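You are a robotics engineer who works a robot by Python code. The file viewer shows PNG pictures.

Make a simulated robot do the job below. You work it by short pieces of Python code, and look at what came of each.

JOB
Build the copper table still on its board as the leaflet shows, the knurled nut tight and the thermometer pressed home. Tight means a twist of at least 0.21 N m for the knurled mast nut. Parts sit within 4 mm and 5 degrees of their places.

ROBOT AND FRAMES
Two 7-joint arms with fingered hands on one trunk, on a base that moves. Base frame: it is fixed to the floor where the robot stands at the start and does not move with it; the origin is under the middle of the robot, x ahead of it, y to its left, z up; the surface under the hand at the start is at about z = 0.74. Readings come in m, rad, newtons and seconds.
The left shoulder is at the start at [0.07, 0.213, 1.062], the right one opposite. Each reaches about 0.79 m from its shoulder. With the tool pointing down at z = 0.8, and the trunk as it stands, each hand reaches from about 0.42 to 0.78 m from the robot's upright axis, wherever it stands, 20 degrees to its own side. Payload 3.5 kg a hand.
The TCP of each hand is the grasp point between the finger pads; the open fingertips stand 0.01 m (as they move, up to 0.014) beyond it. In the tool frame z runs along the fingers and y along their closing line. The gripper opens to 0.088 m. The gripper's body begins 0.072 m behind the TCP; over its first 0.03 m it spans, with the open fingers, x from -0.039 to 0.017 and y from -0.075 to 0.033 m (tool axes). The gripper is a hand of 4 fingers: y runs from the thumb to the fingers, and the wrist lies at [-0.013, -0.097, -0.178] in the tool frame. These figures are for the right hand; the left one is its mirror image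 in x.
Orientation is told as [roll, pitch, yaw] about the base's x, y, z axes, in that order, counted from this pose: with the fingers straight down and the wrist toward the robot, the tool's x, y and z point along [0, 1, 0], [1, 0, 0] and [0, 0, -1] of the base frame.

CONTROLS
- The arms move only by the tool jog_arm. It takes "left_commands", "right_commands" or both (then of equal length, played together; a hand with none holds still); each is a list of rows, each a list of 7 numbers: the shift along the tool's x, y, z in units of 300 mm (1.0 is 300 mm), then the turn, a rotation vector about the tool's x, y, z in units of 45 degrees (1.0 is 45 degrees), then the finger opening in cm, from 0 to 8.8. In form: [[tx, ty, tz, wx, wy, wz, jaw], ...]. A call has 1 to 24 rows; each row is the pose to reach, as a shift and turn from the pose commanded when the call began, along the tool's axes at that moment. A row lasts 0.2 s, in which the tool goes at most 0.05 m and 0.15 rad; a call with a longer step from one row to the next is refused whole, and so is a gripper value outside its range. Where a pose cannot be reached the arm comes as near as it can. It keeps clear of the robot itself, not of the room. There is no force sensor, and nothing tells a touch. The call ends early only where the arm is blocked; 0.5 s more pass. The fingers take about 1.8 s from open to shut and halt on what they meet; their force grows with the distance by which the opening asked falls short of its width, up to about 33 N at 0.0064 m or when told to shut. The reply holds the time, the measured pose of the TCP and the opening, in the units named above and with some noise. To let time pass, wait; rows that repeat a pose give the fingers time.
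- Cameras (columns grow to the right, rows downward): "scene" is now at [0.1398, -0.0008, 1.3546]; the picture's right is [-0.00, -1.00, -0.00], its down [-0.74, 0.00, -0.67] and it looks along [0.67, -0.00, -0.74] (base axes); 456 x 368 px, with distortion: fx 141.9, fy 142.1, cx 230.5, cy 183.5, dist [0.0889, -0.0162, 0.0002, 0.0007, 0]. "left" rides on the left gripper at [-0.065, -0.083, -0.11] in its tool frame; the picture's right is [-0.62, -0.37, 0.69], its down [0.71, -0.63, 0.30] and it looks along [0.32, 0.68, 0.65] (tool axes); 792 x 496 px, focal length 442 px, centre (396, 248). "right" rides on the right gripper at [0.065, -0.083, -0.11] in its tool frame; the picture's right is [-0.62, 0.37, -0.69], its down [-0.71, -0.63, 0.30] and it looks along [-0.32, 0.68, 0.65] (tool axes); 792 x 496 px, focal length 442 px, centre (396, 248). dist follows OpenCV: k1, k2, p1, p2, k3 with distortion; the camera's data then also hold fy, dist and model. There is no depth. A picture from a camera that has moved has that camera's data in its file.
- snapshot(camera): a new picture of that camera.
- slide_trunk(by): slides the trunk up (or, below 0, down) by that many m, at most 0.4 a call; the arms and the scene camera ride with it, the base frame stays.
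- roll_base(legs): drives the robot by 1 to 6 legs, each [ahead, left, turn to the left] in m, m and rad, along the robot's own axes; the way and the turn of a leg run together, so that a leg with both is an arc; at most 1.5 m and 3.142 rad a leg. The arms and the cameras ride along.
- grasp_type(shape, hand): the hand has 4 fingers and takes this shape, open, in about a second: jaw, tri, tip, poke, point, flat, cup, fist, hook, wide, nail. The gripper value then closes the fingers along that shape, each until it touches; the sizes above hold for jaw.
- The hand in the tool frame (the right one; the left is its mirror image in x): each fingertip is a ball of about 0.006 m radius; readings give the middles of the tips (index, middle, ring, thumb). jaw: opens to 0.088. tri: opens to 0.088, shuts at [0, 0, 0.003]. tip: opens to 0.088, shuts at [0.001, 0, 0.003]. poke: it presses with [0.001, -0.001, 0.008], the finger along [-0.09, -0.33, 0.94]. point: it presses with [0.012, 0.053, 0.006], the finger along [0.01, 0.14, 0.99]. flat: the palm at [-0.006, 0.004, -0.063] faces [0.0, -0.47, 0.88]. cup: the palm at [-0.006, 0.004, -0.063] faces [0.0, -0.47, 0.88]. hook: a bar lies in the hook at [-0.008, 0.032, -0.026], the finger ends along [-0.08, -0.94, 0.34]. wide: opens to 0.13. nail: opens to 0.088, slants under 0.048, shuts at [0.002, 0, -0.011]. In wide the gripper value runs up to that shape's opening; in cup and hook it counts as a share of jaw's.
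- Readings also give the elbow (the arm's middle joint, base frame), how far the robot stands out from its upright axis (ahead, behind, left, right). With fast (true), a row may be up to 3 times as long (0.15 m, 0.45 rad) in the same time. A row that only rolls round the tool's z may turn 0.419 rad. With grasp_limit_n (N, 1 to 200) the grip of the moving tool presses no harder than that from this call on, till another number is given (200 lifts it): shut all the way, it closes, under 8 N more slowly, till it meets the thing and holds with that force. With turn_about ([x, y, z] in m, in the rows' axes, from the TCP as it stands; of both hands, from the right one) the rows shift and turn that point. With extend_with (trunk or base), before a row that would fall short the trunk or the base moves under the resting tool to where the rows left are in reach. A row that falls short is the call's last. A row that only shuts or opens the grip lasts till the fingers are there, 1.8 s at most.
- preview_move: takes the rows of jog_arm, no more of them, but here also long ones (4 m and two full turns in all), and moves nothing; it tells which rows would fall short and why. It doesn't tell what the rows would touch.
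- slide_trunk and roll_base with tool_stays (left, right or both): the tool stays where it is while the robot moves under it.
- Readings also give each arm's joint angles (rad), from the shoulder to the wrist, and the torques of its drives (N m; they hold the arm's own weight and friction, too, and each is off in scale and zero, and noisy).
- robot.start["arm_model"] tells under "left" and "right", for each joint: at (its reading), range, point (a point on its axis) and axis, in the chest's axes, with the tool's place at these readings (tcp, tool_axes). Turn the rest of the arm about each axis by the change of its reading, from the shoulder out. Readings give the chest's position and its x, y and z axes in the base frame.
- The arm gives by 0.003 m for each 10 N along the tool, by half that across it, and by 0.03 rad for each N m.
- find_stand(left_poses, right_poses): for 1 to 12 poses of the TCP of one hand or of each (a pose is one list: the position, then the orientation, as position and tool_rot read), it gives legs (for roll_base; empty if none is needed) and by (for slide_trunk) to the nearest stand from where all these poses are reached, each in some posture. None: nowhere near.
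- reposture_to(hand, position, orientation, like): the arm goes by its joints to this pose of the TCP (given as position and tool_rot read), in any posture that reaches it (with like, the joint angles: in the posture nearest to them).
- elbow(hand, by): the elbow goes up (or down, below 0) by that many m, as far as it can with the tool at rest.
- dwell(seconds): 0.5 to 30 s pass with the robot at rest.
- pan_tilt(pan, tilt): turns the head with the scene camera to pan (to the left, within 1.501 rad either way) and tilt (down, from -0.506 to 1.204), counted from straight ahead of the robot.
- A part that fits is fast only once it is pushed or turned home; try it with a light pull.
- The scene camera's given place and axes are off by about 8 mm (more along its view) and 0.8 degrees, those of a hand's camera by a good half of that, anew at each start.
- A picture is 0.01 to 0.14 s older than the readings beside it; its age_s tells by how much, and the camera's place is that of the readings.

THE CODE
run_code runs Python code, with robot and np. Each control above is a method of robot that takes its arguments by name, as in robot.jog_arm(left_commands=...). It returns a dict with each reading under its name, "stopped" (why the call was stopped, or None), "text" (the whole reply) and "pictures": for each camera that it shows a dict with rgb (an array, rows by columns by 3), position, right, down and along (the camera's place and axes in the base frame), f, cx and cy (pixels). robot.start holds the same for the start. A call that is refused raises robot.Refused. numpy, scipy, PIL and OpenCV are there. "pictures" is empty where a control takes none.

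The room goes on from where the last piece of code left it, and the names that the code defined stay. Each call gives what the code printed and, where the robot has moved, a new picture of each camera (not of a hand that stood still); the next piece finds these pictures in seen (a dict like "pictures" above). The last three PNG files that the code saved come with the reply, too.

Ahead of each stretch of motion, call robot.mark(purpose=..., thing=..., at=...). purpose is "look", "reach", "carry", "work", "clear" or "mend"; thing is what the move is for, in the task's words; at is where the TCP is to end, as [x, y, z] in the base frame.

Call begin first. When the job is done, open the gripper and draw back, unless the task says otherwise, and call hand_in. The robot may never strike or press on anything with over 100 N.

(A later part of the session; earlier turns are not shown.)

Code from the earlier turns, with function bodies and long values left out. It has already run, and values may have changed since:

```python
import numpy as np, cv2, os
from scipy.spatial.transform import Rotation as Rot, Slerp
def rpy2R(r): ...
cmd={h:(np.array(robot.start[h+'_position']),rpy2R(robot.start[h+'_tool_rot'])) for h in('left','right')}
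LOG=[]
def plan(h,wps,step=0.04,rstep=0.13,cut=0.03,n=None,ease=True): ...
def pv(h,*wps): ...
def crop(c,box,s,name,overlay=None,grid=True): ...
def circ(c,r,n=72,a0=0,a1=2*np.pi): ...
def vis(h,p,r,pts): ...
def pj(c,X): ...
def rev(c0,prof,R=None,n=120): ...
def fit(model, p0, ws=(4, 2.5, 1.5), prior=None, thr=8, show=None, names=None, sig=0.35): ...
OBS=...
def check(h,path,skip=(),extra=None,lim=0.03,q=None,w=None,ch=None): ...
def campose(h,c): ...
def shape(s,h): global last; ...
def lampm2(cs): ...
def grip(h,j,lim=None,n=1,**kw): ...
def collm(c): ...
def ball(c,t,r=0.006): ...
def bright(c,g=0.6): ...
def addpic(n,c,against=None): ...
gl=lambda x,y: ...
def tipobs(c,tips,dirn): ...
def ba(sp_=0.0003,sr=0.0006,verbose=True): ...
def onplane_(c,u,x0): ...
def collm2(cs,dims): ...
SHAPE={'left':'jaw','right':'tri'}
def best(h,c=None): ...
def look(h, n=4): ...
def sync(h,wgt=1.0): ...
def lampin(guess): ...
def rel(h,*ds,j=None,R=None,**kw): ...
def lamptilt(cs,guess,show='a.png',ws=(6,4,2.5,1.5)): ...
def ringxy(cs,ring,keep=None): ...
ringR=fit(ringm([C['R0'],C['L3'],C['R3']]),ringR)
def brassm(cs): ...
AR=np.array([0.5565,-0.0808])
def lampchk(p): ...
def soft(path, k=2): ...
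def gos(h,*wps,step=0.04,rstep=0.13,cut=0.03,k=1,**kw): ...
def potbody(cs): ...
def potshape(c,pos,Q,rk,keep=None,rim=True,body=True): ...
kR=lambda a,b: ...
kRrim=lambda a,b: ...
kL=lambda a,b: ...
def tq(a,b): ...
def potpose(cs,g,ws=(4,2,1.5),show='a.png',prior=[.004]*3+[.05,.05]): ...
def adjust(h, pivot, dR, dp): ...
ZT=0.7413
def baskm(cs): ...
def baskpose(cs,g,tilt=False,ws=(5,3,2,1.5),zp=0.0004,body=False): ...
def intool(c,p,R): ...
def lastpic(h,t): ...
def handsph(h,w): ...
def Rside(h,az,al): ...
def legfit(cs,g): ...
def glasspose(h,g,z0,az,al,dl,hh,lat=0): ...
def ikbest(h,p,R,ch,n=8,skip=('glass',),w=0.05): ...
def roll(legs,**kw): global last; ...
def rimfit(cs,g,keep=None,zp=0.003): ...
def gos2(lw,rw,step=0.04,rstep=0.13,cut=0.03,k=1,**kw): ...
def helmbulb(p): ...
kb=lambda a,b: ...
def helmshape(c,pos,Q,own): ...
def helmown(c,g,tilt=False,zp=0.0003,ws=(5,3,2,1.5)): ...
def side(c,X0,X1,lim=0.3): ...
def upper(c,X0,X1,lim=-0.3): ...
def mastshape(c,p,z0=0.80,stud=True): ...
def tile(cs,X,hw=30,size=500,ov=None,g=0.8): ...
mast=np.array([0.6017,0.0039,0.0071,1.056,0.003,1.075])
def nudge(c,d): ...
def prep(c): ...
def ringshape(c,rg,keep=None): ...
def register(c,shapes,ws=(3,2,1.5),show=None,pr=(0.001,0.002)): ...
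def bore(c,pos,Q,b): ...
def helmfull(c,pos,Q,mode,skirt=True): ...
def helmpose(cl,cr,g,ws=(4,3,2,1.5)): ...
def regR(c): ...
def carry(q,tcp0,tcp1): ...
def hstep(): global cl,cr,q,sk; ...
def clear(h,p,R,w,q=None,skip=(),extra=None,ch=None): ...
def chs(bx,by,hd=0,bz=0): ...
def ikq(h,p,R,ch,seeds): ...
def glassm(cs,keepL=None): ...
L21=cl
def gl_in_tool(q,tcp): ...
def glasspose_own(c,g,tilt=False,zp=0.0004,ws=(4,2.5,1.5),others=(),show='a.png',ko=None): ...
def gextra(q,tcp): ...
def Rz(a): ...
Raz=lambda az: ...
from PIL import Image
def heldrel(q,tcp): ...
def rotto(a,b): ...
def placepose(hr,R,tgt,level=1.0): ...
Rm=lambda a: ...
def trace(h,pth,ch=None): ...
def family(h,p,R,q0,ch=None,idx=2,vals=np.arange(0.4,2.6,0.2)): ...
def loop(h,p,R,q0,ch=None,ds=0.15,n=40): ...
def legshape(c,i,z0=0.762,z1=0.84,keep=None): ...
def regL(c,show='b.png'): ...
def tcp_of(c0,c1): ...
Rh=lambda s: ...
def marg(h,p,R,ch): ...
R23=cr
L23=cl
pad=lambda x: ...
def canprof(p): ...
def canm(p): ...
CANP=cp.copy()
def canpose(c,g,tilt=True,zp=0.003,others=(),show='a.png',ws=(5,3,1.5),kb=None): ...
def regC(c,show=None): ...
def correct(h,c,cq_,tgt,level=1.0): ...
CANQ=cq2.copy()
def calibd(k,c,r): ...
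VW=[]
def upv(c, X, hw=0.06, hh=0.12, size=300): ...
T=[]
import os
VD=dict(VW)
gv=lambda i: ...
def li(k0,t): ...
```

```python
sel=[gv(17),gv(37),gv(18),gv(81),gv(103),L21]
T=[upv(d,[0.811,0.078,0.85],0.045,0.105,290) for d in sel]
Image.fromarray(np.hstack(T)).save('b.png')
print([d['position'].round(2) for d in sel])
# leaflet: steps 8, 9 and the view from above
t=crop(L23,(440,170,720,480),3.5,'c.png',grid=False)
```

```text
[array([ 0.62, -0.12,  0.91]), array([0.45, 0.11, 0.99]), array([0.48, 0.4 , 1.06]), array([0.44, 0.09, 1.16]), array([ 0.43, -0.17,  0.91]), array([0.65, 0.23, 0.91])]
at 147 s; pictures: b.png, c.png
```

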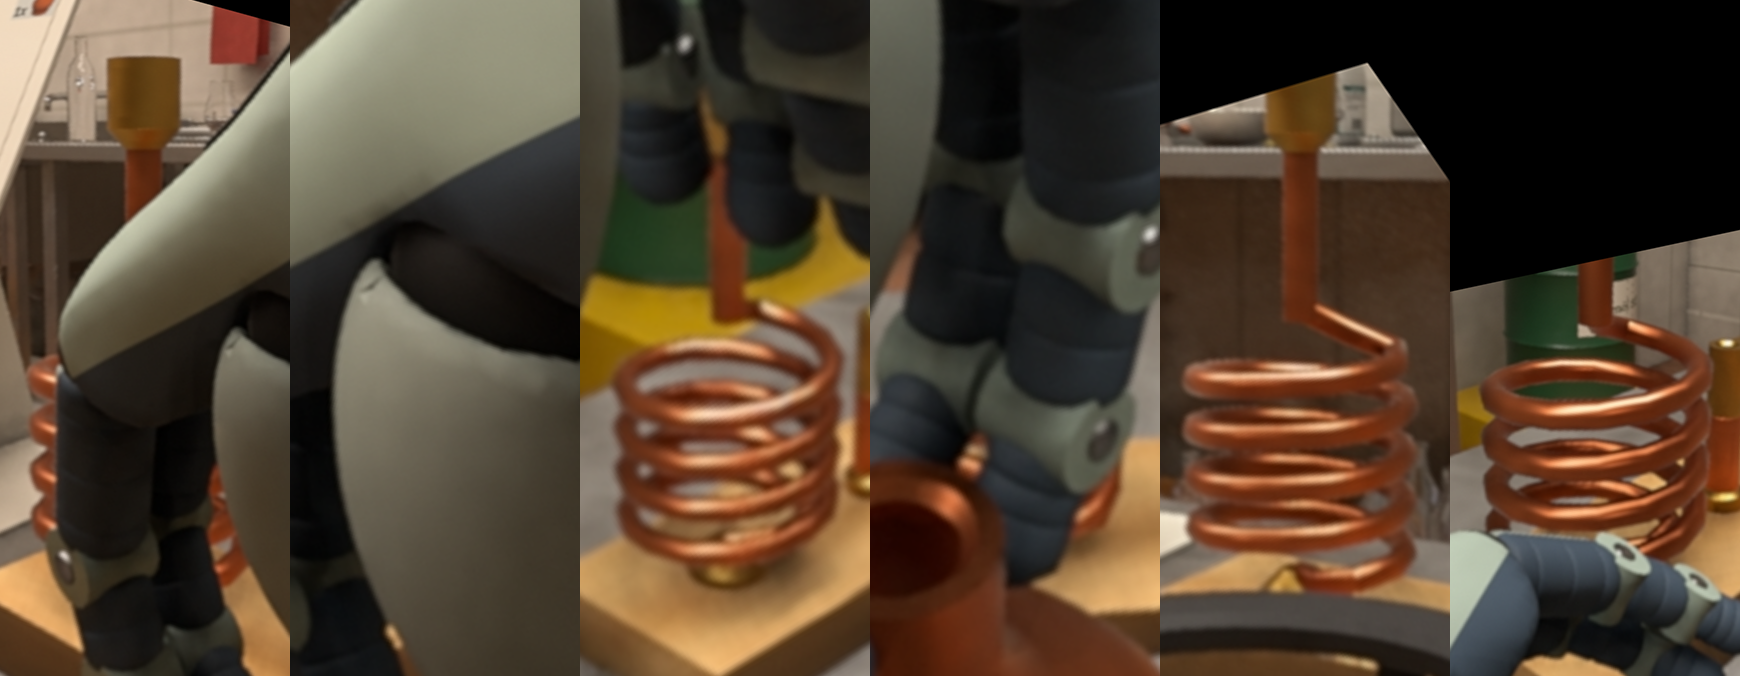

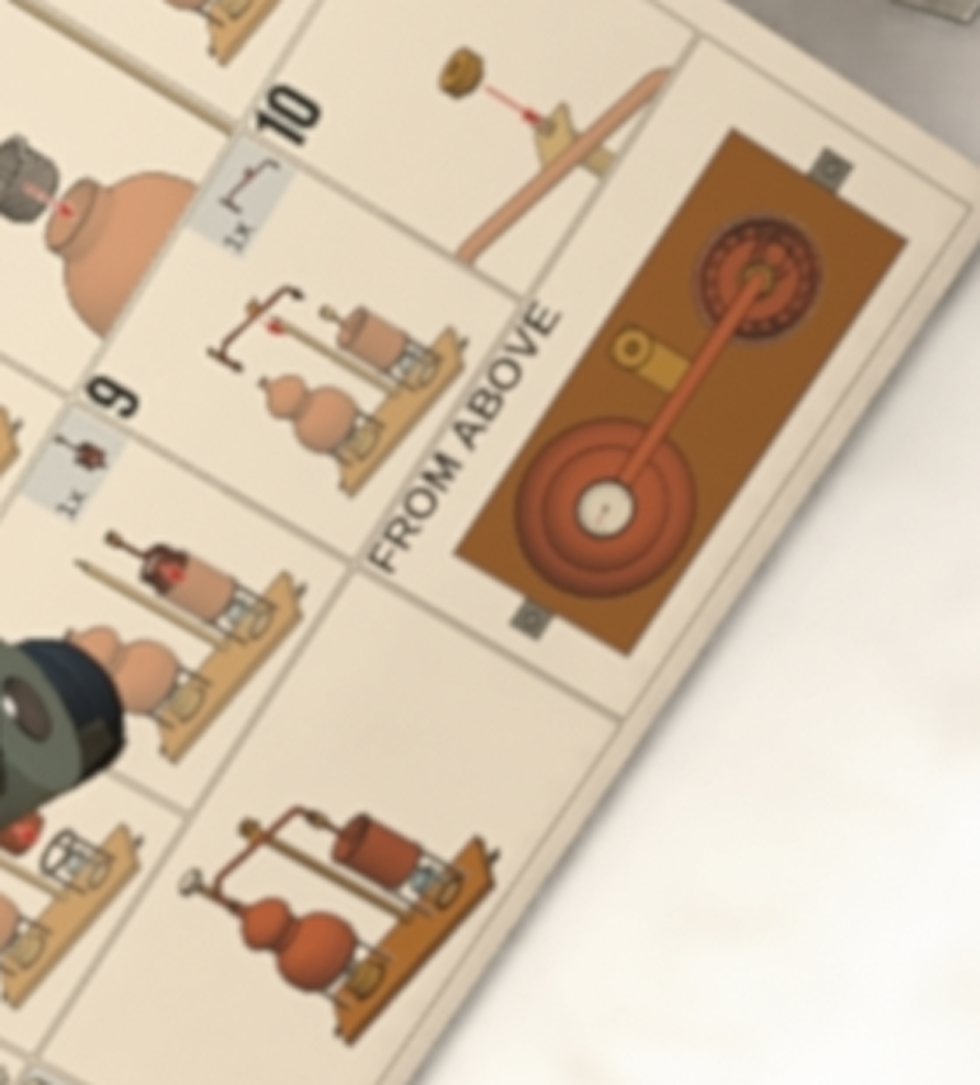

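```python
ch=None
for yw in(-0.1,-0.3,-0.5):
    print(yw,[ (round(e,3),round(m,2)) for e,m,q in [marg('left',np.array(p),rpy2R([0,0,yw]),None) for p in((0.811,0.078,0.926),(0.811,0.078,0.98),(0.7,-0.05,1.12),(*AR,1.14),(*AR,1.01))]])
KP={'rim':[*AR,0.952],'rimL':[AR[0]-0.043,AR[1],0.952],'rimR':[AR[0]+0.043,AR[1],0.952],'ring':[*AR,0.85],'under':[*AR,0.82],'sockF':[*AR,1.02],'sockH':[*AR,1.13],'rackc':[0.811,0.078,0.77],'racks':[0.811,0.078,0.93],'stud':[0.6017,0.0039,1.075]}
SHAPE['right']='jaw'
for P,rpy in (((0.60,-0.33,1.06),(0,-0.3,1.0)),((0.62,-0.30,1.05),(0,-0.4,1.0)),((0.63,-0.28,1.03),(0,-0.45,1.1)),((0.62,-0.30,1.05),(0,-0.4,0.8)),((0.60,-0.28,1.05),(0,-0.5,0.8))):
    print(P,rpy,[round(x,2) for x in marg('right',np.array(P),rpy2R(rpy),None)[:2]]);vis('right',P,rpy,KP)
```

```text
-0.1 [(np.float64(0.0), np.float64(0.65)), (np.float64(0.0), np.float64(0.64)), (np.float64(0.0), np.float64(0.41)), (np.float64(0.0), np.float64(0.31)), (np.float64(0.0), np.float64(0.31))]
-0.3 [(np.float64(0.0), np.float64(0.71)), (np.float64(0.0), np.float64(0.7)), (np.float64(0.0), np.float64(0.5)), (np.float64(0.0), np.float64(0.37)), (np.float64(0.0), np.float64(0.41))]
-0.5 [(np.float64(0.0), np.float64(0.74)), (np.float64(0.0), np.float64(0.74)), (np.float64(0.0), np.float64(0.58)), (np.float64(0.0), np.float64(0.44)), (np.float64(0.0), np.float64(0.39))]
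(0.6, -0.33, 1.06) (0, -0.3, 1.0) [np.float64(0.0), np.float64(0.26)]
(0.6, -0.33, 1.06) (0, -0.3, 1.0) cam [ 0.49 -0.39  1.14] rim(147,42) rimL(74,-6)X rimR(205,80) ring(76,131) under(59,153) sockF(206,-34)X sockH(336,-198)X rackc(267,180) racks(346,114) stud(309,-96)X
(0.62, -0.3, 1.05) (0, -0.4, 1.0) [np.float64(0.0), np.float64(0.6)]
(0.62, -0.3, 1.05) (0, -0.4, 1.0) cam [ 0.5  -0.36  1.12] rim(92,55) rimL(2,-2)X rimR(162,99) ring(7,158) under(-14,184)X sockF(162,-30)X sockH(310,-210)X rackc(233,210) racks(318,139) stud(278,-87)X
(0.63, -0.28, 1.03) (0, -0.45, 1.1) [np.float64(0.0), np.float64(0.64)]
(0.63, -0.28, 1.03) (0, -0.45, 1.1) cam [ 0.52 -0.36  1.09] rim(116,65) rimL(30,3) rimR(184,114) ring(20,173) under(-5,200)X sockF(194,-22)X sockH(353,-199)X rackc(247,244) racks(337,172) stud(311,-61)X
(0.62, -0.3, 1.05) (0, -0.4, 0.8) [np.float64(0.0), np.float64(0.46)]
(0.62, -0.3, 1.05) (0, -0.4, 0.8) cam [ 0.49 -0.34  1.12] rim(-4,15)X rimL(-137,-52)X rimR(90,63) ring(-90,141)X under(-111,171)X sockF(69,-94)X sockH(234,-335)X rackc(179,167) racks(265,85) stud(199,-179)X
(0.6, -0.28, 1.05) (0, -0.5, 0.8) [np.float64(0.0), np.float64(0.32)]
(0.6, -0.28, 1.05) (0, -0.5, 0.8) cam [ 0.47 -0.32  1.11] rim(18,80) rimL(-104,22)X rimR(105,121) ring(-87,201)X under(-114,232)X sockF(103,-18)X sockH(274,-214)X rackc(165,210) racks(255,129) stud(214,-101)X
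at 147 s; pictures: none, as the robot has not moved
```

```python
for P,rpy in (((0.59,-0.27,1.03),(0,-0.45,1.3)),((0.58,-0.25,1.02),(0,-0.55,1.25)),((0.60,-0.24,1.03),(0,-0.55,1.35)),((0.56,-0.24,1.02),(0,-0.6,1.1))):
    e,m,q=marg('right',np.array(P),rpy2R(rpy),None);print(round(e,3),round(m,2),q.round(2));vis('right',P,rpy,KP)
    p0,Q=cmd['right'];wr=[(p0+[0,0,0.035],Q,10.6),(p0+[0.005,-0.07,0.07],Rot.from_matrix([Q,rpy2R(rpy)]).mean(weights=[.75,.25]).as_matrix(),9.5),(P,rpy2R(rpy),8.8)]
    check('right',plan('right',wr),w=0.1,lim=0.05)
```

```text
0.0 0.54 [ 2.43  1.34  0.62  1.9   0.39 -0.78 -1.88]
(0.59, -0.27, 1.03) (0, -0.45, 1.3) cam [ 0.49 -0.37  1.09] rim(230,154) rimL(175,106) rimR(278,194) ring(138,237) under(114,258) sockF(303,88) sockH(444,-39)X rackc(308,308) racks(398,245) stud(395,53)
rows 14 ik err 0.0001 limit margin 0.09 q end [ 1.94  1.4   1.23  1.88  0.61 -0.76 -1.97] [('can', -5, 'thumb', 0), ('mast', 49, 'index', 0)]
0.0 0.52 [ 2.03  1.47  1.02  1.99  0.38 -0.68 -1.89]
(0.58, -0.25, 1.02) (0, -0.55, 1.25) cam [ 0.48 -0.35  1.07] rim(218,178) rimL(157,129) rimR(268,219) ring(112,271) under(84,296) sockF(297,108) sockH(444,-22)X rackc(285,332) racks(378,262) stud(382,69)
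rows 14 ik err 0.0001 limit margin 0.07 q end [ 1.85  1.47  1.21  1.99  0.41 -0.67 -1.9 ] [('can', -5, 'thumb', 0), ('mast', 49, 'index', 0)]
0.0 0.64 [ 2.19  1.3   0.78  1.87  0.22 -0.8  -1.83]
(0.6, -0.24, 1.03) (0, -0.55, 1.35) cam [ 0.51 -0.35  1.08] rim(200,189) rimL(138,137) rimR(253,232) ring(94,283) under(66,308) sockF(280,118) sockH(429,-14)X rackc(287,358) racks(382,288) stud(378,86)
rows 14 ik err 0.0001 limit margin 0.08 q end [ 1.87  1.34  1.21  1.86  0.4  -0.79 -1.91] [('can', -5, 'thumb', 0), ('mast', 49, 'index', 0)]
0.0 0.32 [ 1.82  1.62  1.21  2.19  0.32 -0.47 -1.83]
(0.56, -0.24, 1.02) (0, -0.6, 1.1) cam [ 0.44 -0.33  1.06] rim(201,192) rimL(134,146) rimR(254,228) ring(87,292) under(56,319) sockF(285,118) sockH(436,-14)X rackc(255,322) racks(348,248) stud(358,64)
rows 13 ik err 0.0001 limit margin 0.04 q end [ 1.89  1.62  1.14  2.19  0.33 -0.47 -1.83] [('can', -5, 'thumb', 0), ('mast', 49, 'index', 0)]
at 147 s; pictures: none, as the robot has not moved
```

```python
p0,Q=cmd['right'];PW=np.array([0.60,-0.25,1.03]);RW=rpy2R([0,-0.5,1.33])
mix=lambda A,B,s:Rot.from_matrix([A,B]).mean(weights=[1-s,s]).as_matrix()
wr=[(p0+[0,0,0.03],mix(Q,RW,0.05),10.6),(p0+[0.025,-0.07,0.065],mix(Q,RW,0.45),9.5),(PW,RW,8.8)]
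trace('right',plan('right',wr,cut=0.02))
check('right',plan('right',wr,cut=0.02)[1:],w=0.106,lim=0.05)
YC=-0.4;RCo=rpy2R([0,0,YC])
wl=[((0.775,0.14,1.02),RCo,3.4),((0.811,0.078,0.96),RCo,3.4)]
check('left',plan('left',wl),lim=0.06)
pv('right',*wr);pv('left',*wl);
```

```text
[ 0.56  -0.078  0.944] [2.22 0.25 0.96 2.32 0.91 0.44 0.07] 0.0 0.2 [ 0.46 -0.29  1.33]
[ 0.56  -0.078  0.952] [2.23 0.27 0.98 2.32 0.93 0.43 0.05] 0.0 0.19 [ 0.46 -0.3   1.33]
[ 0.56  -0.079  0.959] [2.22 0.3  1.01 2.33 0.95 0.41 0.03] 0.0 0.18 [ 0.46 -0.31  1.33]
[ 0.561 -0.081  0.966] [ 2.21  0.35  1.05  2.34  0.98  0.4  -0.  ] 0.0 0.18 [ 0.46 -0.32  1.33]
[ 0.563 -0.088  0.975] [ 2.17  0.47  1.11  2.36  0.99  0.42 -0.14] 0.0 0.16 [ 0.45 -0.35  1.31]
[ 0.57  -0.105  0.984] [ 2.09  0.69  1.18  2.38  0.93  0.42 -0.44] 0.0 0.13 [ 0.44 -0.41  1.28]
[ 0.576 -0.124  0.993] [ 2.02  0.9   1.24  2.38  0.83  0.36 -0.76] 0.0 0.14 [ 0.41 -0.46  1.25]
[ 0.583 -0.143  1.002] [ 1.98  1.06  1.27  2.34  0.73  0.23 -1.04] 0.0 0.17 [ 0.38 -0.49  1.23]
[ 0.587 -0.162  1.009] [ 1.95  1.19  1.26  2.3   0.63  0.08 -1.26] 0.0 0.22 [ 0.35 -0.51  1.21]
[ 0.59  -0.181  1.014] [ 1.93  1.28  1.25  2.23  0.57 -0.1  -1.45] 0.0 0.28 [ 0.33 -0.52  1.2 ]
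[ 0.593 -0.201  1.018] [ 1.92  1.33  1.24  2.14  0.53 -0.29 -1.61] 0.0 0.37 [ 0.31 -0.52  1.19]
[ 0.596 -0.221  1.023] [ 1.91  1.36  1.23  2.04  0.5  -0.48 -1.74] 0.0 0.47 [ 0.31 -0.53  1.19]
[ 0.599 -0.24   1.028] [ 1.9   1.36  1.22  1.92  0.49 -0.67 -1.87] 0.0 0.59 [ 0.31 -0.53  1.19]
[ 0.6  -0.25  1.03] [ 1.9   1.35  1.21  1.86  0.49 -0.77 -1.93] 0.0 0.65 [ 0.31 -0.53  1.19]
rows 13 ik err 0.0 limit margin 0.13 q end [ 1.9   1.35  1.21  1.86  0.49 -0.77 -1.93] [('can', 0, 'thumb', 0), ('mast', 47, 'index', 1)]
rows 10 ik err 0.0 limit margin 0.44 q end [ 1.9   0.33  0.97  1.18  0.65 -0.13 -0.95] [('coiltop', 20, 'thumb', 9)]
every row is in reach
right fingertips at the last pose, as now bent (base frame): [[0.604, -0.212, 1.048], [0.618, -0.214, 1.048], [0.63, -0.222, 1.05], [0.589, -0.294, 1.006]]
every row is in reach
left fingertips at the last pose, as now bent (base frame): [[0.828, 0.061, 0.955], [0.833, 0.074, 0.956], [0.813, 0.098, 1.006], [0.79, 0.085, 0.956]]
at 147 s; pictures: scene
```

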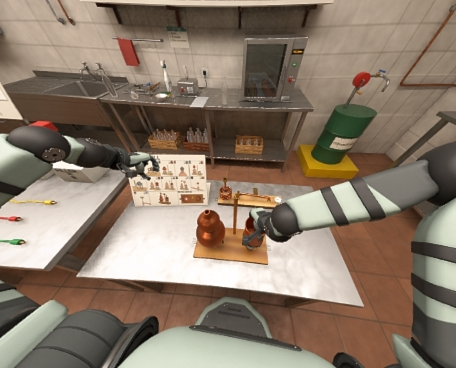

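```python
robot.mark(purpose='clear',thing='cooler can',at=[0.60,-0.25,1.03])
SHAPE['right']='wide'
r=grip('right',10.8)
cr=look('right');crr=regC(cr);prep(crr);cq3=canpose(crr,CANQ,show=None);print((cq3[:2]-AR)*1e3)
p0,Q=cmd['right']
wr=[(p0+[0,0,0.032],mix(Q,RW,0.03),10.8),(p0+[0.025,-0.07,0.068],mix(Q,RW,0.45),9.5),(PW,RW,8.8)]
sync('left',0.7)
robot.mark(purpose='reach',thing='coil',at=[0.811,0.078,0.927])
r=gos2(wl,wr,cut=0.02)
cr=look('right');cl=look('left');R26=cr;L26=cl;sync('left',0)
```

```text
t 148.3 stopped None
right [0.5604, -0.0782, 0.9393] [-0.02, 0.005, 0.301] w 0.109 err mm [ 0.3  0.3 -1.3] q [2.222, 0.236, 0.956, 2.321, 0.916, 0.442, 0.087] tq [12.18, 0.84, 3.22, -2.03, 0.02, 0.38, 0.04]
[[0.0046, 0.0597, -0.004], [-0.01, 0.06, -0.0031], [-0.0231, 0.06, -0.0054], [0.0002, -0.0611, -0.0038]]
fit [ 0.0008 -0.0002 -0.0006  0.0004  0.0007 -0.0018] sd mm [0.19 0.2  0.28 0.8  0.75 0.6 ] med [(53, 0.2), (72, 0.23)]
fit [ 0.5569 -0.0818  0.8461 -0.003  -0.003 ] sd mm [0.04 0.04 0.13 0.46 0.64] med [(56, 0.1), (19, 0.33), (44, 0.1)]
[ 0.421  -1.0007]
sync left [-0.7 -2.7 -0.6] [ 1.8 -2.5  0.4]
t 151.8 stopped None
left [0.8119, 0.0771, 0.9607] [0.003, 0.004, -0.398] w 0.032 err mm [ 0.9 -0.9  0.7] q [1.922, 0.335, 0.948, 1.21, 0.635, -0.133, -0.93] tq [16.36, -0.15, 4.89, -3.43, -0.62, 0.11, -0.01]
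right [0.5996, -0.2507, 1.0313] [0.007, -0.504, 1.326] w 0.0821 err mm [-0.4 -0.7  1.3] q [2.251, 1.309, 0.771, 1.887, 0.307, -0.784, -1.841] tq [9.38, -6.42, 5.73, -0.88, -1.26, -0.26, 0.07]
sync left [-0.1 -1.   0.2] [3.  2.  0.8]
at 152 s; pictures: scene, right, left
```

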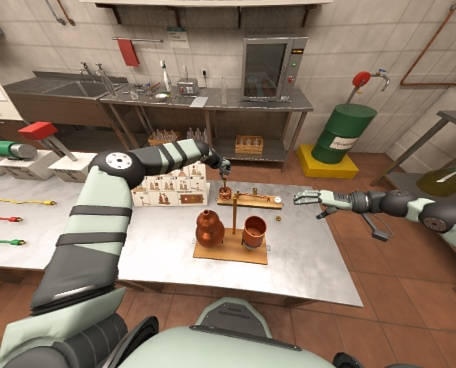

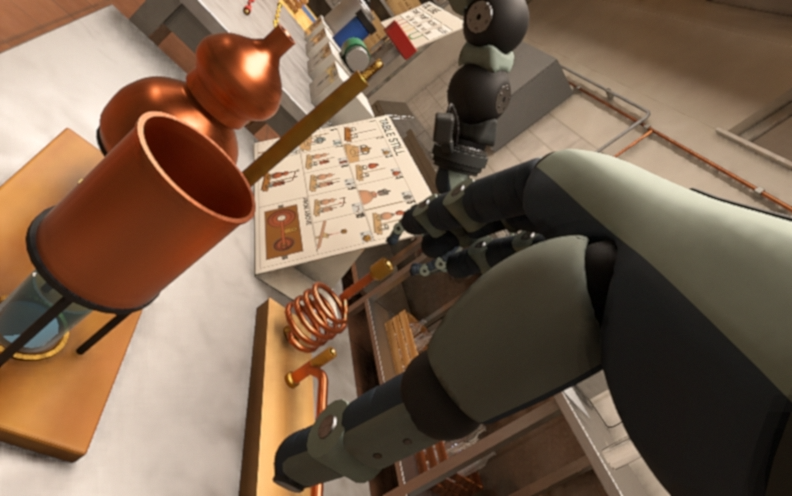

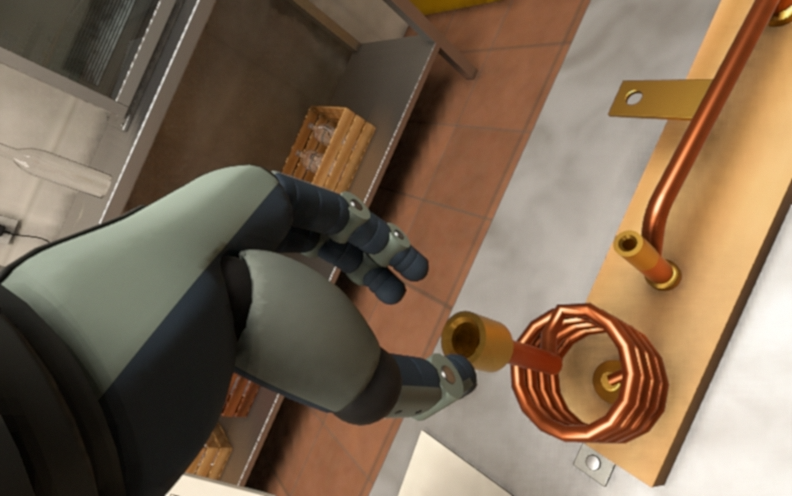

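```python
def regW(c,show=None):
    return register(c,lambda c:ringshape(c,ringR,lambda a,b:(b[:,0]<-0.3)&(b[:,1]>-0.2)|(b[:,1]>0.8))[:1]+mastshape(c,mast,0.92)+legshape(c,1,0.765,0.835)+legshape(c,0,0.762,0.80),show=show,pr=(0.002,0.003))
crr=regW(cr,'a.png');prep(crr)
def canW(c,g,show=None):
    def m(p):
        Q=tq(p[3],p[4]);b,t=canprof(CANP[2:7]);X=rev(p[:3],b,Q);T=rev(p[:3],t,Q);ax=np.diff(pj(c,[p[:3],p[:3]+Q[:,2]*0.1]),axis=0)[0];ax/=np.linalg.norm(ax)
        return [(c,X,lambda a,b:(b@ax<0.4)&(b@ax>-0.5)),(c,T,lambda a,b:b@ax>0.2),(c,rev(p[:3],[(CANP[4],0.0400)],Q),lambda a,b:b@ax<-0.2)]
    return fit(m,g,ws=(4,2.5,1.5),prior=[.004,.004,.004,.1,.1],thr=4,show=show)
cq4=canW(crr,cq3,'b.png');print((cq4[:2]-AR)*1e3)
a=crop(cl,(430,280,690,460),4,None,[circ([0.811,0.078,0.935],0.011),circ([0.811,0.078,0.8],0.036)])
b=crop(crr,(270,240,410,400),4.5,None,[circ([0.811,0.078,0.935],0.011),circ([0.811,0.078,0.8],0.036)])
Image.fromarray(np.hstack([a,b])).save('c.png')
```

```text
fit [-0.0004  0.0004  0.0012 -0.0008 -0.0001  0.    ] sd mm [0.31 0.23 0.2  0.59 0.73 0.32] med [(59, 0.25), (126, 0.13), (14, 0.85), (65, 0.12), (33, 0.22)]
fit [ 0.5571 -0.0813  0.8458  0.0051  0.0002] sd mm [0.05 0.27 0.11 0.98 0.65] med [(68, 0.44), (49, 0.14), (63, 0.04)]
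[ 0.6147 -0.5216]
at 152 s; pictures: a.png, b.png, c.png
```

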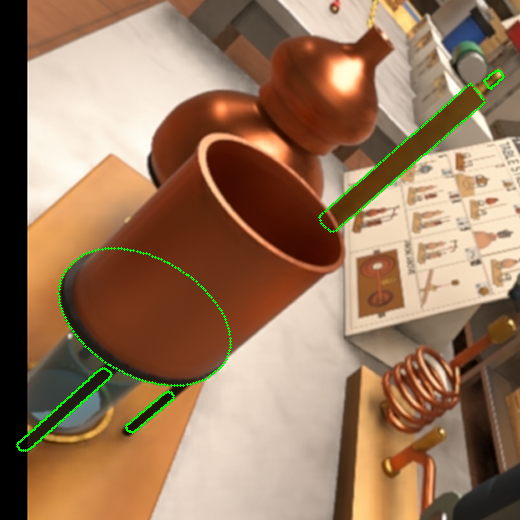

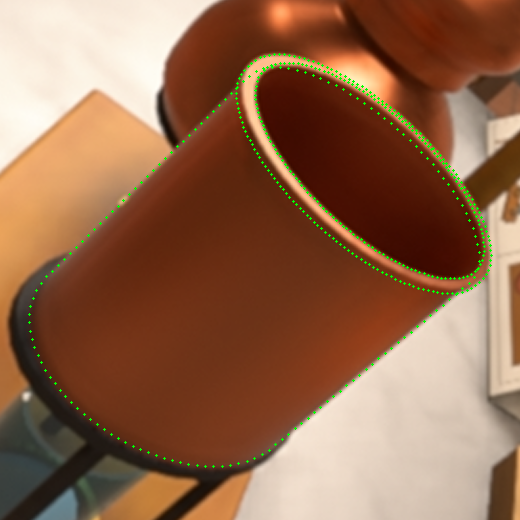

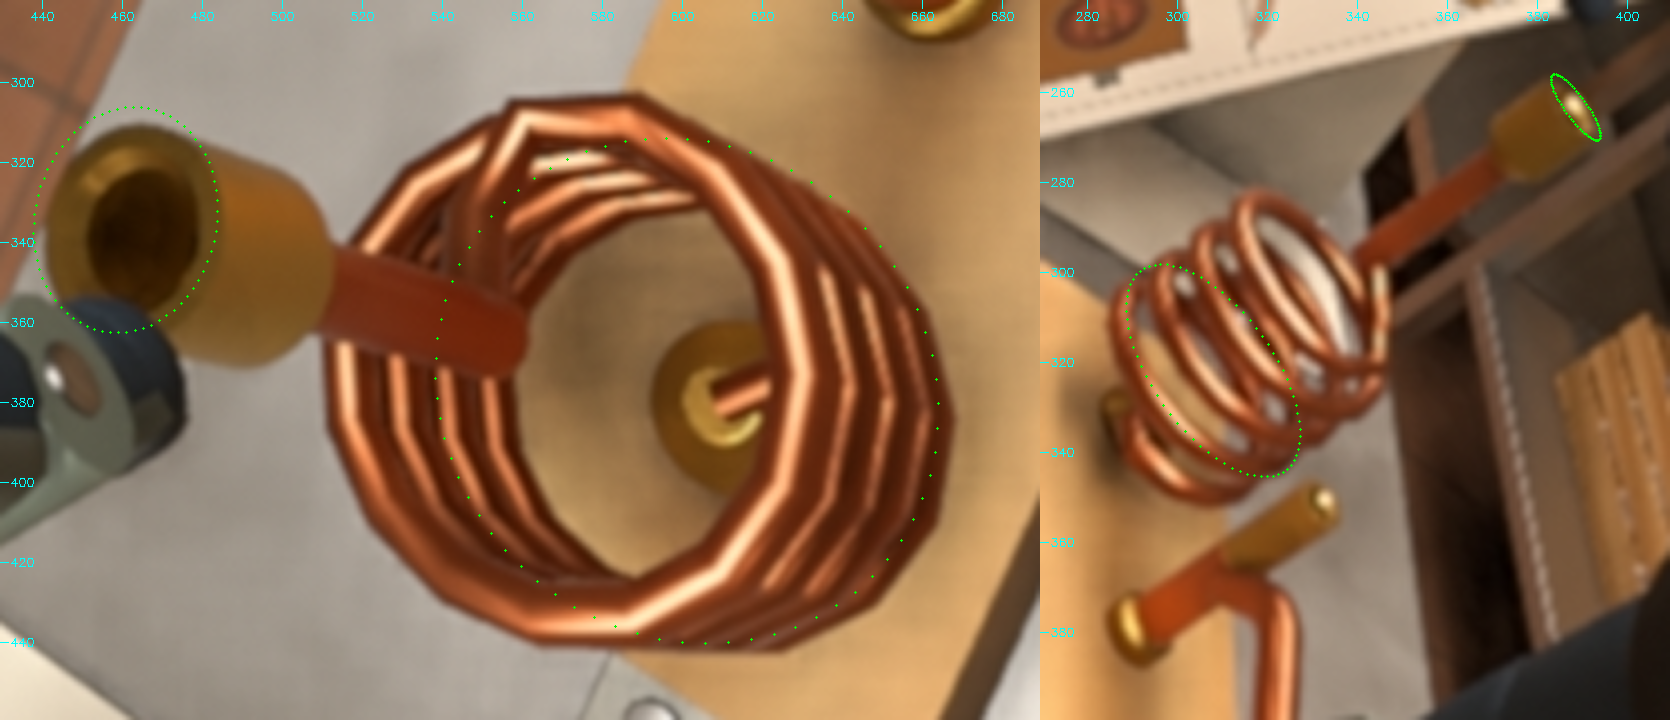

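```python
CANQ=cq4.copy();prep(cl);v17=gv(17);prep(v17)
def axk(c,p0,p1,lo,hi):
    ax=np.diff(pj(c,[p0,p1]),axis=0)[0];ax/=np.linalg.norm(ax);return lambda a,b:(b@ax>lo)&(b@ax<hi)
def AND(*fs): return lambda a,b:np.all([f(a,b) for f in fs],0)
thumbL=lambda a,b:~((a[:,0]<480)&(a[:,1]>345))
def coilm(p):
    top=p[:3];Q=tq(p[3],p[4]);rs,hs,rr,lr,rc,zc,rb=p[5:12];up=(top-Q[:,2]*0.1,top)
    S=rev(top,[(0,rs),(-hs,rs)],Q,60);Rr=rev(top,[(-0.032,rr),(-lr,rr)],Q,36);Cc=rev(top,[(-zc,rc)],Q,60)
    B=rev(top,[(-0.098,rb),(-0.140,rb)],Q,60)
    o=[(cl,S,AND(thumbL,lambda a,b:(b[:,0]<0.6)|(np.abs(a[:,1]-352)>14))),(cl,Rr,AND(axk(cl,*up,-0.3,0.3),lambda a,b:a[:,0]>515)),(cl,Cc,lambda a,b:b[:,0]<0.1),(cl,B,axk(cl,*up,-0.5,0.5))]
    o+=[(crr,S,axk(crr,*up,-0.3,1.1)),(crr,Rr,AND(axk(crr,*up,-0.3,0.3),lambda a,b:a[:,0]>348)),(v17,S,axk(v17,*up,-0.3,1.1))]
    return o
cP=fit(coilm,[0.811,0.077,0.934,0,0,0.0105,0.02,0.005,0.08,0.012,0.166,0.036],ws=(5,3,1.5),prior=[.01,.01,.01,.05,.05,.002,.003,.002,.001,.003,.002,.003],thr=4,show='a.png')
```

```text
fit [ 0.8116  0.0792  0.9332 -0.0004  0.0032  0.0108  0.0213  0.0057  0.0798  0.0139  0.1656  0.0364] sd mm [0.07 0.04 0.03 0.46 1.17 0.03 0.18 0.04 0.98 0.12 0.62 0.04] med [(53, 0.23), (32, 0.41), (29, 0.08), (65, 0.29), (21, 0.4), (19, 0.48), (60, 0.18)]
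at 152 s; pictures: a.png
```

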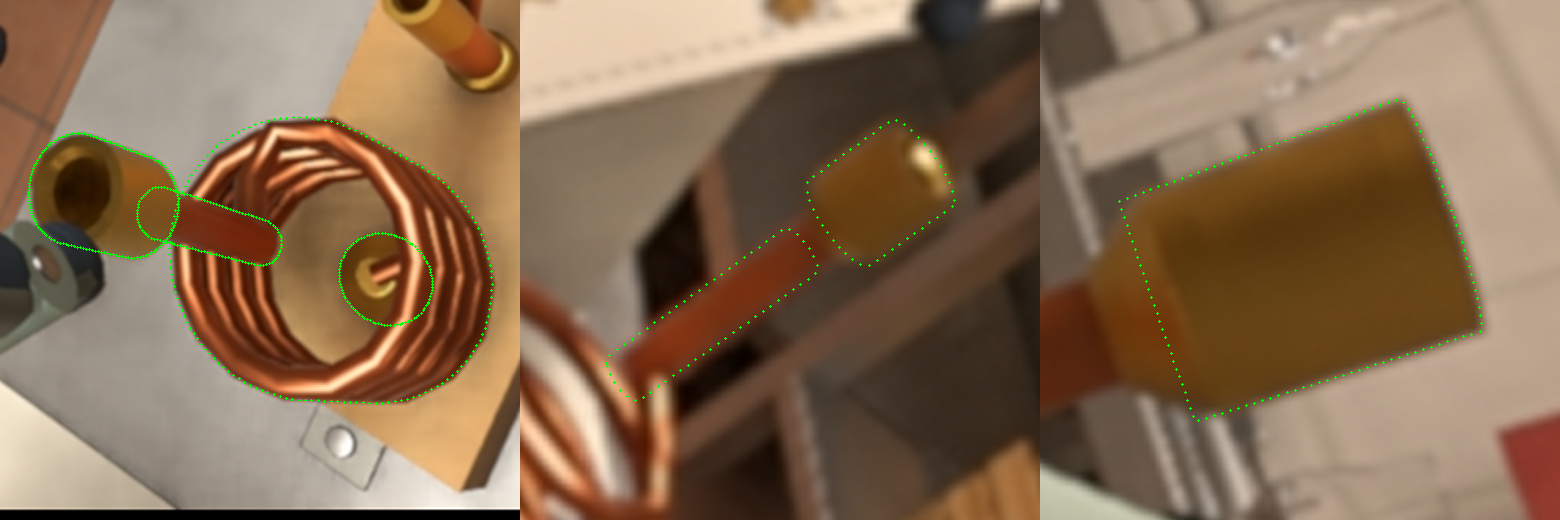

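```python
COIL=cP.copy()
pm=cl['tcp'][0];d=np.array([cP[0],cP[1],0.9257])-pm;print(d)
r=rel('left',d*[0.6,0.6,0.15],d*[1,1,0.5],d*[1,1,0.85],d,j=3.0)
def coilown(c,g,others=(),show='a.png',ws=(4,2.5,1.5),body=True,collar=True,pr=(.003,.003,.003,.05,.05),extra=None):
    rs,hs,rr,lr,rc,zc,rb=COIL[5:12]
    def m(p):
        top=p[:3];Q=tq(p[3],p[4]);up=(top-Q[:,2]*0.1,top)
        S=rev(top,[(0,rs),(-hs,rs)],Q,60);Rr=rev(top,[(-0.032,rr),(-lr,rr)],Q,36);Cc=rev(top,[(-zc,rc)],Q,60);B=rev(top,[(-0.098,rb),(-0.140,rb)],Q,60)
        o=[]
        if c is not None:
            o=[(c,S,KS),(c,Rr,AND(axk(c,*up,-0.3,0.3),lambda a,b:a[:,0]>478))]
            if body: o+=[(c,B,axk(c,*up,-0.5,0.4))]
            if collar: o+=[(c,Cc,lambda a,b:b[:,0]<0.1)]
        for d in others: o+=[(d,Rr,axk(d,*up,-0.3,0.3))]+([(d,B,axk(d,*up,-0.15,0.15))] if body else [])
        return o+(extra(top,Q) if extra else [])
    return fit(m,g,ws=ws,prior=pr,thr=4,show=show)
KS=lambda a,b:((b[:,1]<-0.5)&(a[:,0]>425))|((b[:,0]<-0.7)&(a[:,1]>310)&(a[:,1]<340))|((b[:,0]>0.5)&(a[:,1]<335))
cl=look('left');prep(cl);sync('left',0)
kq=coilown(cl,COIL[:5]);print('socket in tool',(cl['tcp'][1].T@(kq[:3]-cl['tcp'][0])*1e3).round(1))
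```

```text
[ 0.0007  0.0022 -0.0345]
t 153.0 stopped None
left [0.8105, 0.0804, 0.9264] [0.005, 0.004, -0.398] w 0.0294 err mm [-1.2  0.2  0.9] q [1.857, 0.335, 0.923, 1.208, 0.576, -0.087, -0.935] tq [15.88, -0.33, 5.13, -2.45, -0.7, 0.35, 0.09]
sync left [-3.  -1.3 -0.1] [4.8 2.  0.3]
fit [0.8106 0.0793 0.9331 0.0009 0.003 ] sd mm [0.12 0.04 0.14 0.35 0.63] med [(39, 0.46), (33, 0.25), (57, 0.25), (30, 0.09)]
socket in tool [ 1.2  1.5 -7.6]
at 153 s; pictures: scene, left, a.png
```

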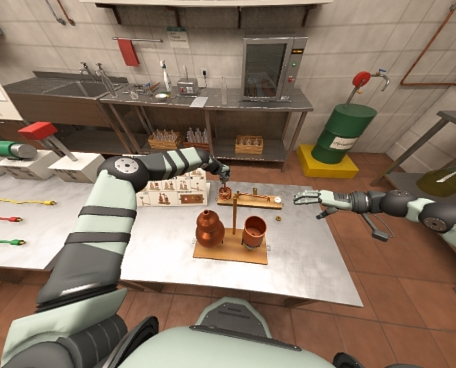

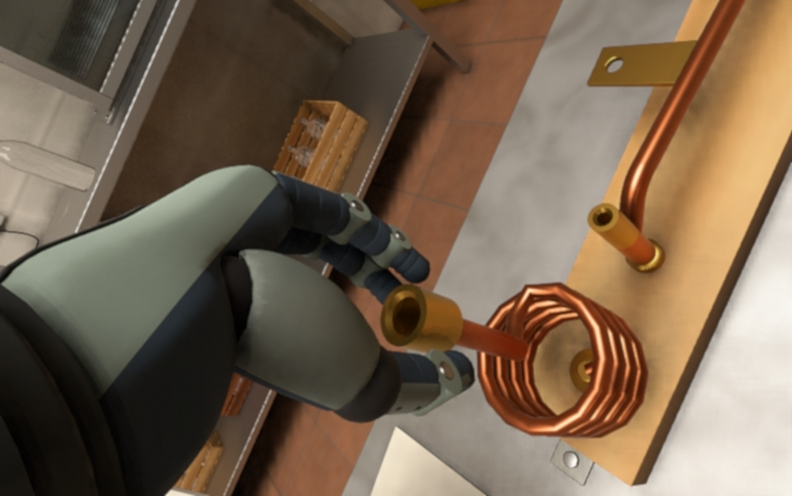

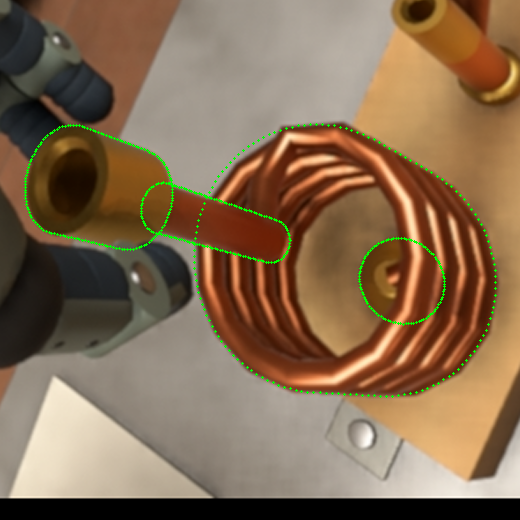

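```python
d=cmd['left'][1]@[0.0012,0.0008,0]
r=rel('left',d,j=2.6)
r=grip('left',0,lim=12)
cl=look('left');prep(cl);kq=coilown(cl,kq,show=None);print('socket in tool',(cl['tcp'][1].T@(kq[:3]-cl['tcp'][0])*1e3).round(1));ktcp=cl['tcp']
robot.mark(purpose='carry',thing='coil',at=[0.557,-0.081,1.01])
r=rel('left',(0,0,0.004),(0,0,0.012),(0,0,0.024),(0,0,0.038),(0,0,0.046))
cl=look('left');prep(cl);cr=look('right');crr=regW(cr);prep(crr)
kq2=coilown(cl,carry(kq,ktcp,cl['tcp']),others=(crr,));print(heldrel(kq2,cl['tcp']),r['left_fingertips'])
Image.fromarray(upv(crr,[0.811,0.079,0.86],0.06,0.13,330)).save('b.png')
```

```text
t 153.6 stopped None
left [0.812, 0.081, 0.925] [0.003, 0.006, -0.398] w 0.0263 err mm [-0.9  0.  -0.5] q [1.855, 0.335, 0.922, 1.196, 0.574, -0.096, -0.941] tq [16.31, -0.42, 4.94, -2.85, -0.65, 0.24, 0.08]
t 154.7 stopped None
left [0.8122, 0.0809, 0.9252] [0.005, 0.004, -0.398] w 0.0139 err mm [-0.7 -0.1 -0.3] q [1.855, 0.335, 0.922, 1.196, 0.574, -0.096, -0.941] tq [16.03, -0.45, 5.15, -2.68, -0.66, 0.23, 0.0]
[[-0.0072, 0.0126, 0.0039], [0.0074, 0.0101, 0.0025], [0.0216, -0.006, -0.0473], [-0.0003, -0.0171, 0.0028]]
fit [ 0.811   0.0781  0.9326  0.0038 -0.0033] sd mm [0.13 0.03 0.15 0.32 0.63] med [(44, 0.41), (38, 0.55), (60, 0.25), (30, 0.15)]
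socket in tool [-2.4 -0.4 -7.7]
t 156.2 stopped None
left [0.8125, 0.0794, 0.9711] [0.003, 0.004, -0.398] w 0.0128 err mm [-0.4 -1.6 -0.4] q [1.936, 0.344, 0.965, 1.203, 0.66, -0.148, -0.946] tq [18.4, -1.32, 5.69, -4.06, -0.85, 0.19, 0.07]
fit [-0.0003  0.0004  0.0011 -0.0007 -0.0002  0.0001] sd mm [0.31 0.23 0.2  0.59 0.73 0.32] med [(60, 0.26), (126, 0.12), (15, 0.94), (65, 0.1), (33, 0.2)]
fit [0.811  0.076  0.978  0.0167 0.0102] sd mm [0.11 0.03 0.13 0.33 0.57] med [(42, 0.26), (43, 0.57), (57, 0.28), (31, 0.09), (30, 0.67), (21, 0.66)]
(array([-0.0031, -0.0001, -0.0077]), array([-0.009 ,  0.0133, -0.9999])) [[-0.0072, 0.0126, 0.0039], [0.0067, 0.0087, 0.0035], [0.0209, -0.0041, -0.0542], [0.0003, -0.0156, 0.0022]]
at 156 s; pictures: scene, left, a.png, b.png
```

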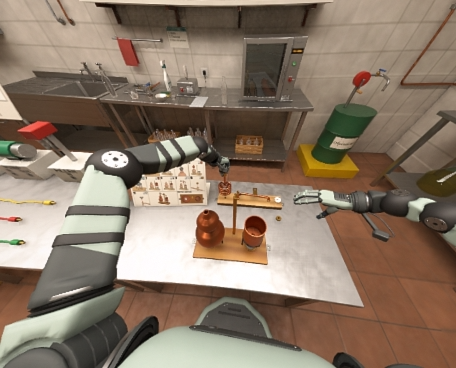

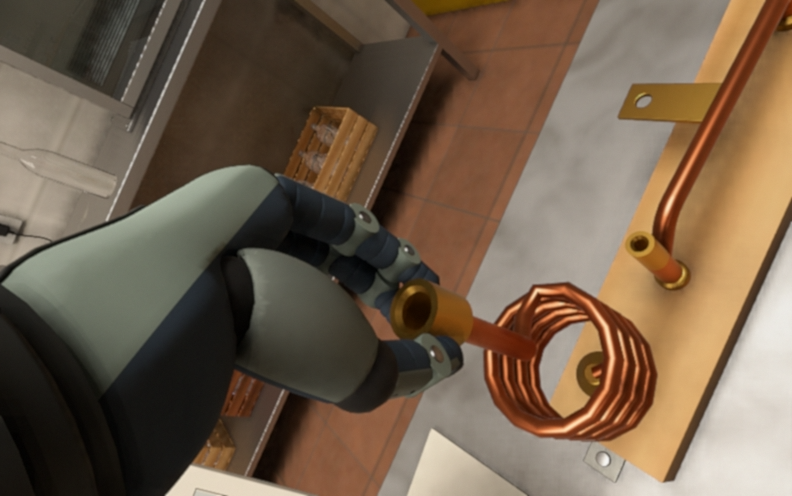

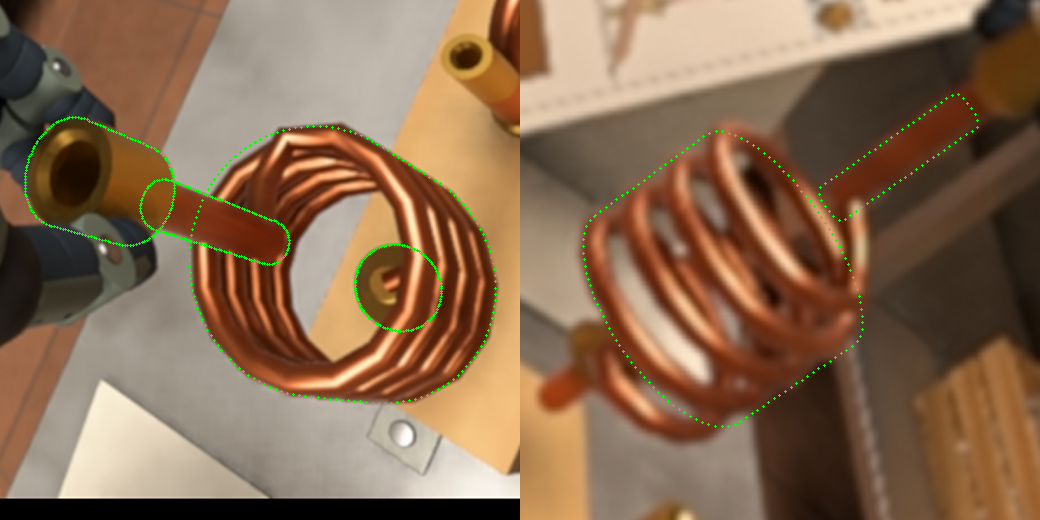

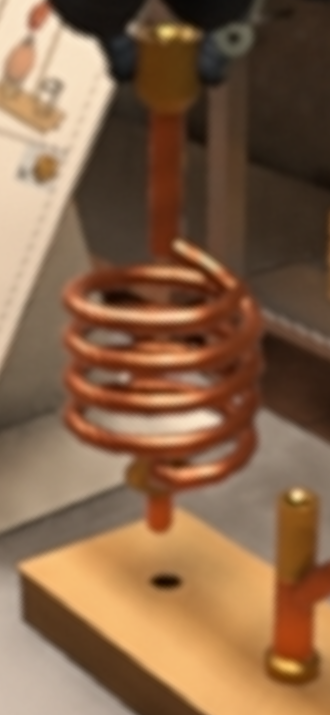

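```python
Q=tq(*kq2[3:5])
def spm(p):
    X=rev(kq2[:3]+[p[2],0,0],[(-0.172,p[1]),(-p[0],p[1])],Q,36);return [(crr,X,axk(crr,kq2[:3]-[0,0,0.2],kq2[:3],-1.1,0.3))]
sp=fit(spm,[0.186,0.0047,0],ws=(3,2,1.5),prior=[.005,.002,.002],thr=4,show='a.png')
# can floor and hole, from the picture taken before the can was picked up
def flo(p):
    c0=[CANP[0],CANP[1],ZT+p[0]]
    return [(R23,circ(c0,0.0398),lambda a,b:(b[:,0]>0.3)&(a[:,1]<330)&(a[:,0]>210)),(R23,circ([CANP[0],CANP[1],ZT+p[2]],p[1]),lambda a,b:(b@[0.85,-0.5]>0.6))]
fl=fit(flo,[0.008,0.007,0.008],ws=(4,2,1.5),prior=[.005,.003,.0005],thr=3,show='b.png')
hk=heldrel(kq2,cl['tcp']);kq=kq2;ktcp=cl['tcp']
ke=np.array([[*(hk[0]-hk[1]*z),r_] for z,r_ in((0.18,0.006),(0.135,0.038),(0.105,0.038),(0.06,0.007))])
for k in('coil','coiltop'): OBS.pop(k,None)
pT,RT=placepose(hk,cmd['left'][1],[CANQ[0],CANQ[1],0.951+0.186+0.008])
wps=[((0.795,0.06,1.06),),((0.70,-0.06,1.14),),(pT+[0.03,-0.003,0.004],RT),(pT,RT)]
check('left',plan('left',wps),extra=ke,w=0.022,lim=0.06);pv('left',*wps,(pT-[0,0,0.13],RT));print(pT)
```

```text
fit [ 0.1871  0.0046 -0.0003] sd mm [0.35 0.17 0.2 ] med [(13, 0.11)]
fit [0.0077 0.0064 0.0079] sd mm [0.11 0.28 0.5 ] med [(31, 0.08), (5, 0.35)]
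rows 12 ik err 0.0 limit margin 0.33 q end [ 2.46  0.22  1.43  1.97  1.14 -0.16 -0.08] [('can', 7, 'held', 11), ('well', 33, 'held', 0), ('mast', 38, 'held', 9), ('pipe', 42, 'held', 0), ('rack', 45, 'held', 0)]
every row is in reach
left fingertips at the last pose, as now bent (base frame): [[0.567, -0.09, 1.003], [0.569, -0.076, 1.004], [0.562, -0.057, 1.061], [0.544, -0.073, 1.004]]
[ 0.5585 -0.0786  1.1372]
at 156 s; pictures: scene, a.png, b.png
```

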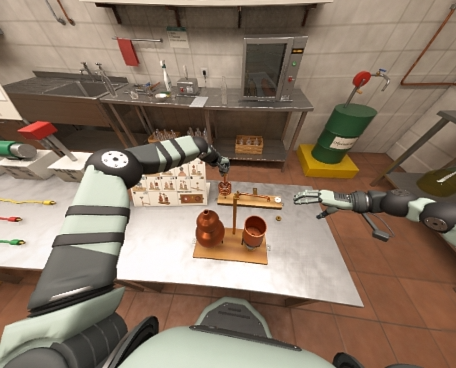

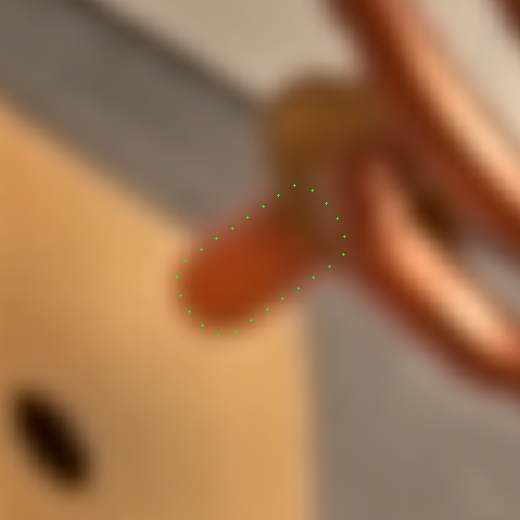

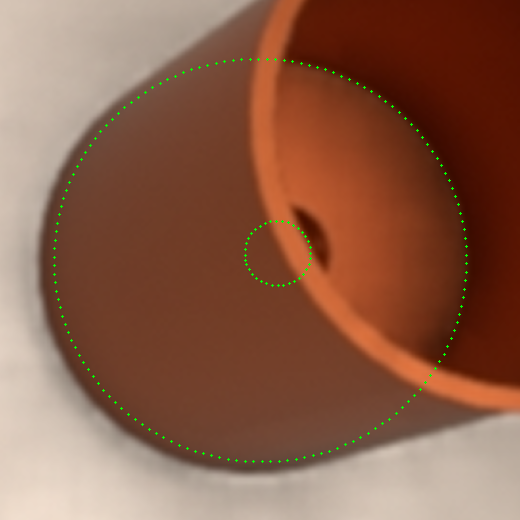

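```python
r=gos('left',((0.80,0.065,1.05),))
cl=look('left');prep(cl)
kq2=coilown(cl,carry(kq,ktcp,cl['tcp']),show=None);print(heldrel(kq2,cl['tcp']),r['left_fingertips'])
```

```text
t 157.7 stopped None
left [0.8008, 0.065, 1.0497] [0.005, 0.006, -0.398] w 0.0128 err mm [ 0.8  0.  -0.3] q [2.101, 0.316, 0.99, 1.229, 0.775, -0.25, -0.888] tq [17.43, 0.15, 6.27, -4.14, -0.81, 0.45, 0.05]
fit [0.7988 0.062  1.0569 0.0174 0.0218] sd mm [0.13 0.03 0.15 0.33 0.62] med [(43, 0.33), (42, 0.71), (57, 0.22), (31, 0.13)]
(array([-0.003 ,  0.0004, -0.0074]), array([-0.0043,  0.022 , -0.9997])) [[-0.0072, 0.0126, 0.0039], [0.0067, 0.0087, 0.0035], [0.0209, -0.0041, -0.0542], [0.0003, -0.0156, 0.0022]]
at 158 s; pictures: scene, left
```

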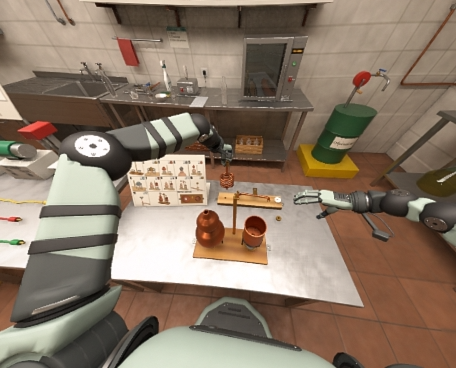

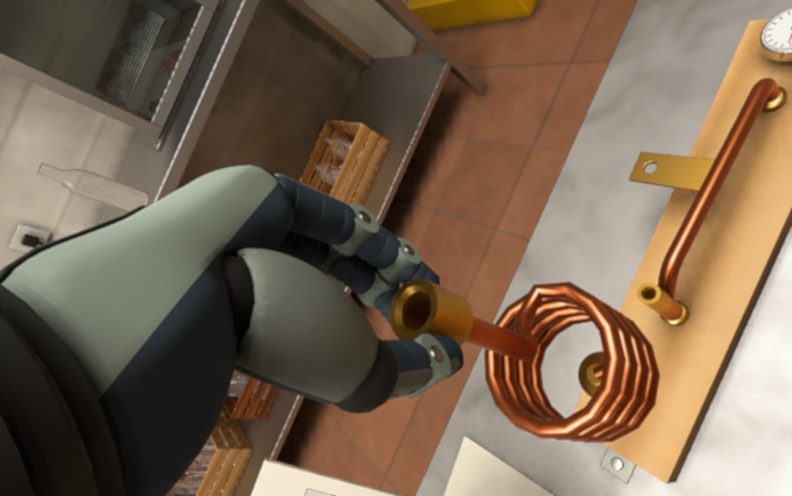

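```python
L27=cl;hk=heldrel(kq2,cl['tcp']);kq=kq2;ktcp=cl['tcp']
pT,RT=placepose(hk,cmd['left'][1],[CANQ[0],CANQ[1],1.128])
wps=[((0.70,-0.065,1.14),),(pT+[0.012,-0.002,0.024],RT),(pT,RT)]
check('left',plan('left',wps,cut=0.015),extra=ke,w=0.022,lim=0.06)
r=gos('left',*wps,cut=0.015)
cl=look('left');prep(cl);cr=look('right');crr=regW(cr);prep(crr);sync('left',0)
kq2=coilown(cl,carry(kq,ktcp,cl['tcp']),others=(crr,));print(heldrel(kq2,cl['tcp']),r['left_fingertips'])
Image.fromarray(crr['rgb']).save('b.png')
```

```text
rows 10 ik err 0.0 limit margin 0.35 q end [ 2.45  0.21  1.39  2.02  1.11 -0.11 -0.04] [('can', -10, 'held', 9), ('mast', 37, 'held', 7)]
t 160.4 stopped None
left [0.5544, -0.0794, 1.1215] [-0.005, -0.019, -0.401] w 0.0131 err mm [-3.7 -0.9  0.9] q [2.45, 0.209, 1.422, 2.025, 1.136, -0.117, -0.035] tq [10.29, 2.36, 5.0, -5.11, 0.0, 0.52, 0.03]
fit [ 0.0001  0.0008  0.0012  0.0001 -0.0009  0.0005] sd mm [0.32 0.24 0.2  0.61 0.76 0.33] med [(59, 0.2), (86, 0.21), (15, 1.49), (65, 0.1), (33, 0.2)]
sync left [-3.8 -1.7  0.4] [-0.7  3.9 -0.1]
fit [ 0.5536 -0.0829  1.1287 -0.0124  0.0057] sd mm [0.06 0.03 0.09 0.36 0.48] med [(42, 0.38), (39, 0.68), (57, 0.43), (29, 0.17), (60, 0.92), (38, 0.97)]
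(array([-0.0028,  0.0005, -0.0076]), array([ 0.0071,  0.0191, -0.9998])) [[-0.0072, 0.0126, 0.0039], [0.0085, 0.0085, 0.0034], [0.0209, -0.0041, -0.0542], [0.0004, -0.0145, 0.0015]]
at 160 s; pictures: scene, left, a.png, b.png
```

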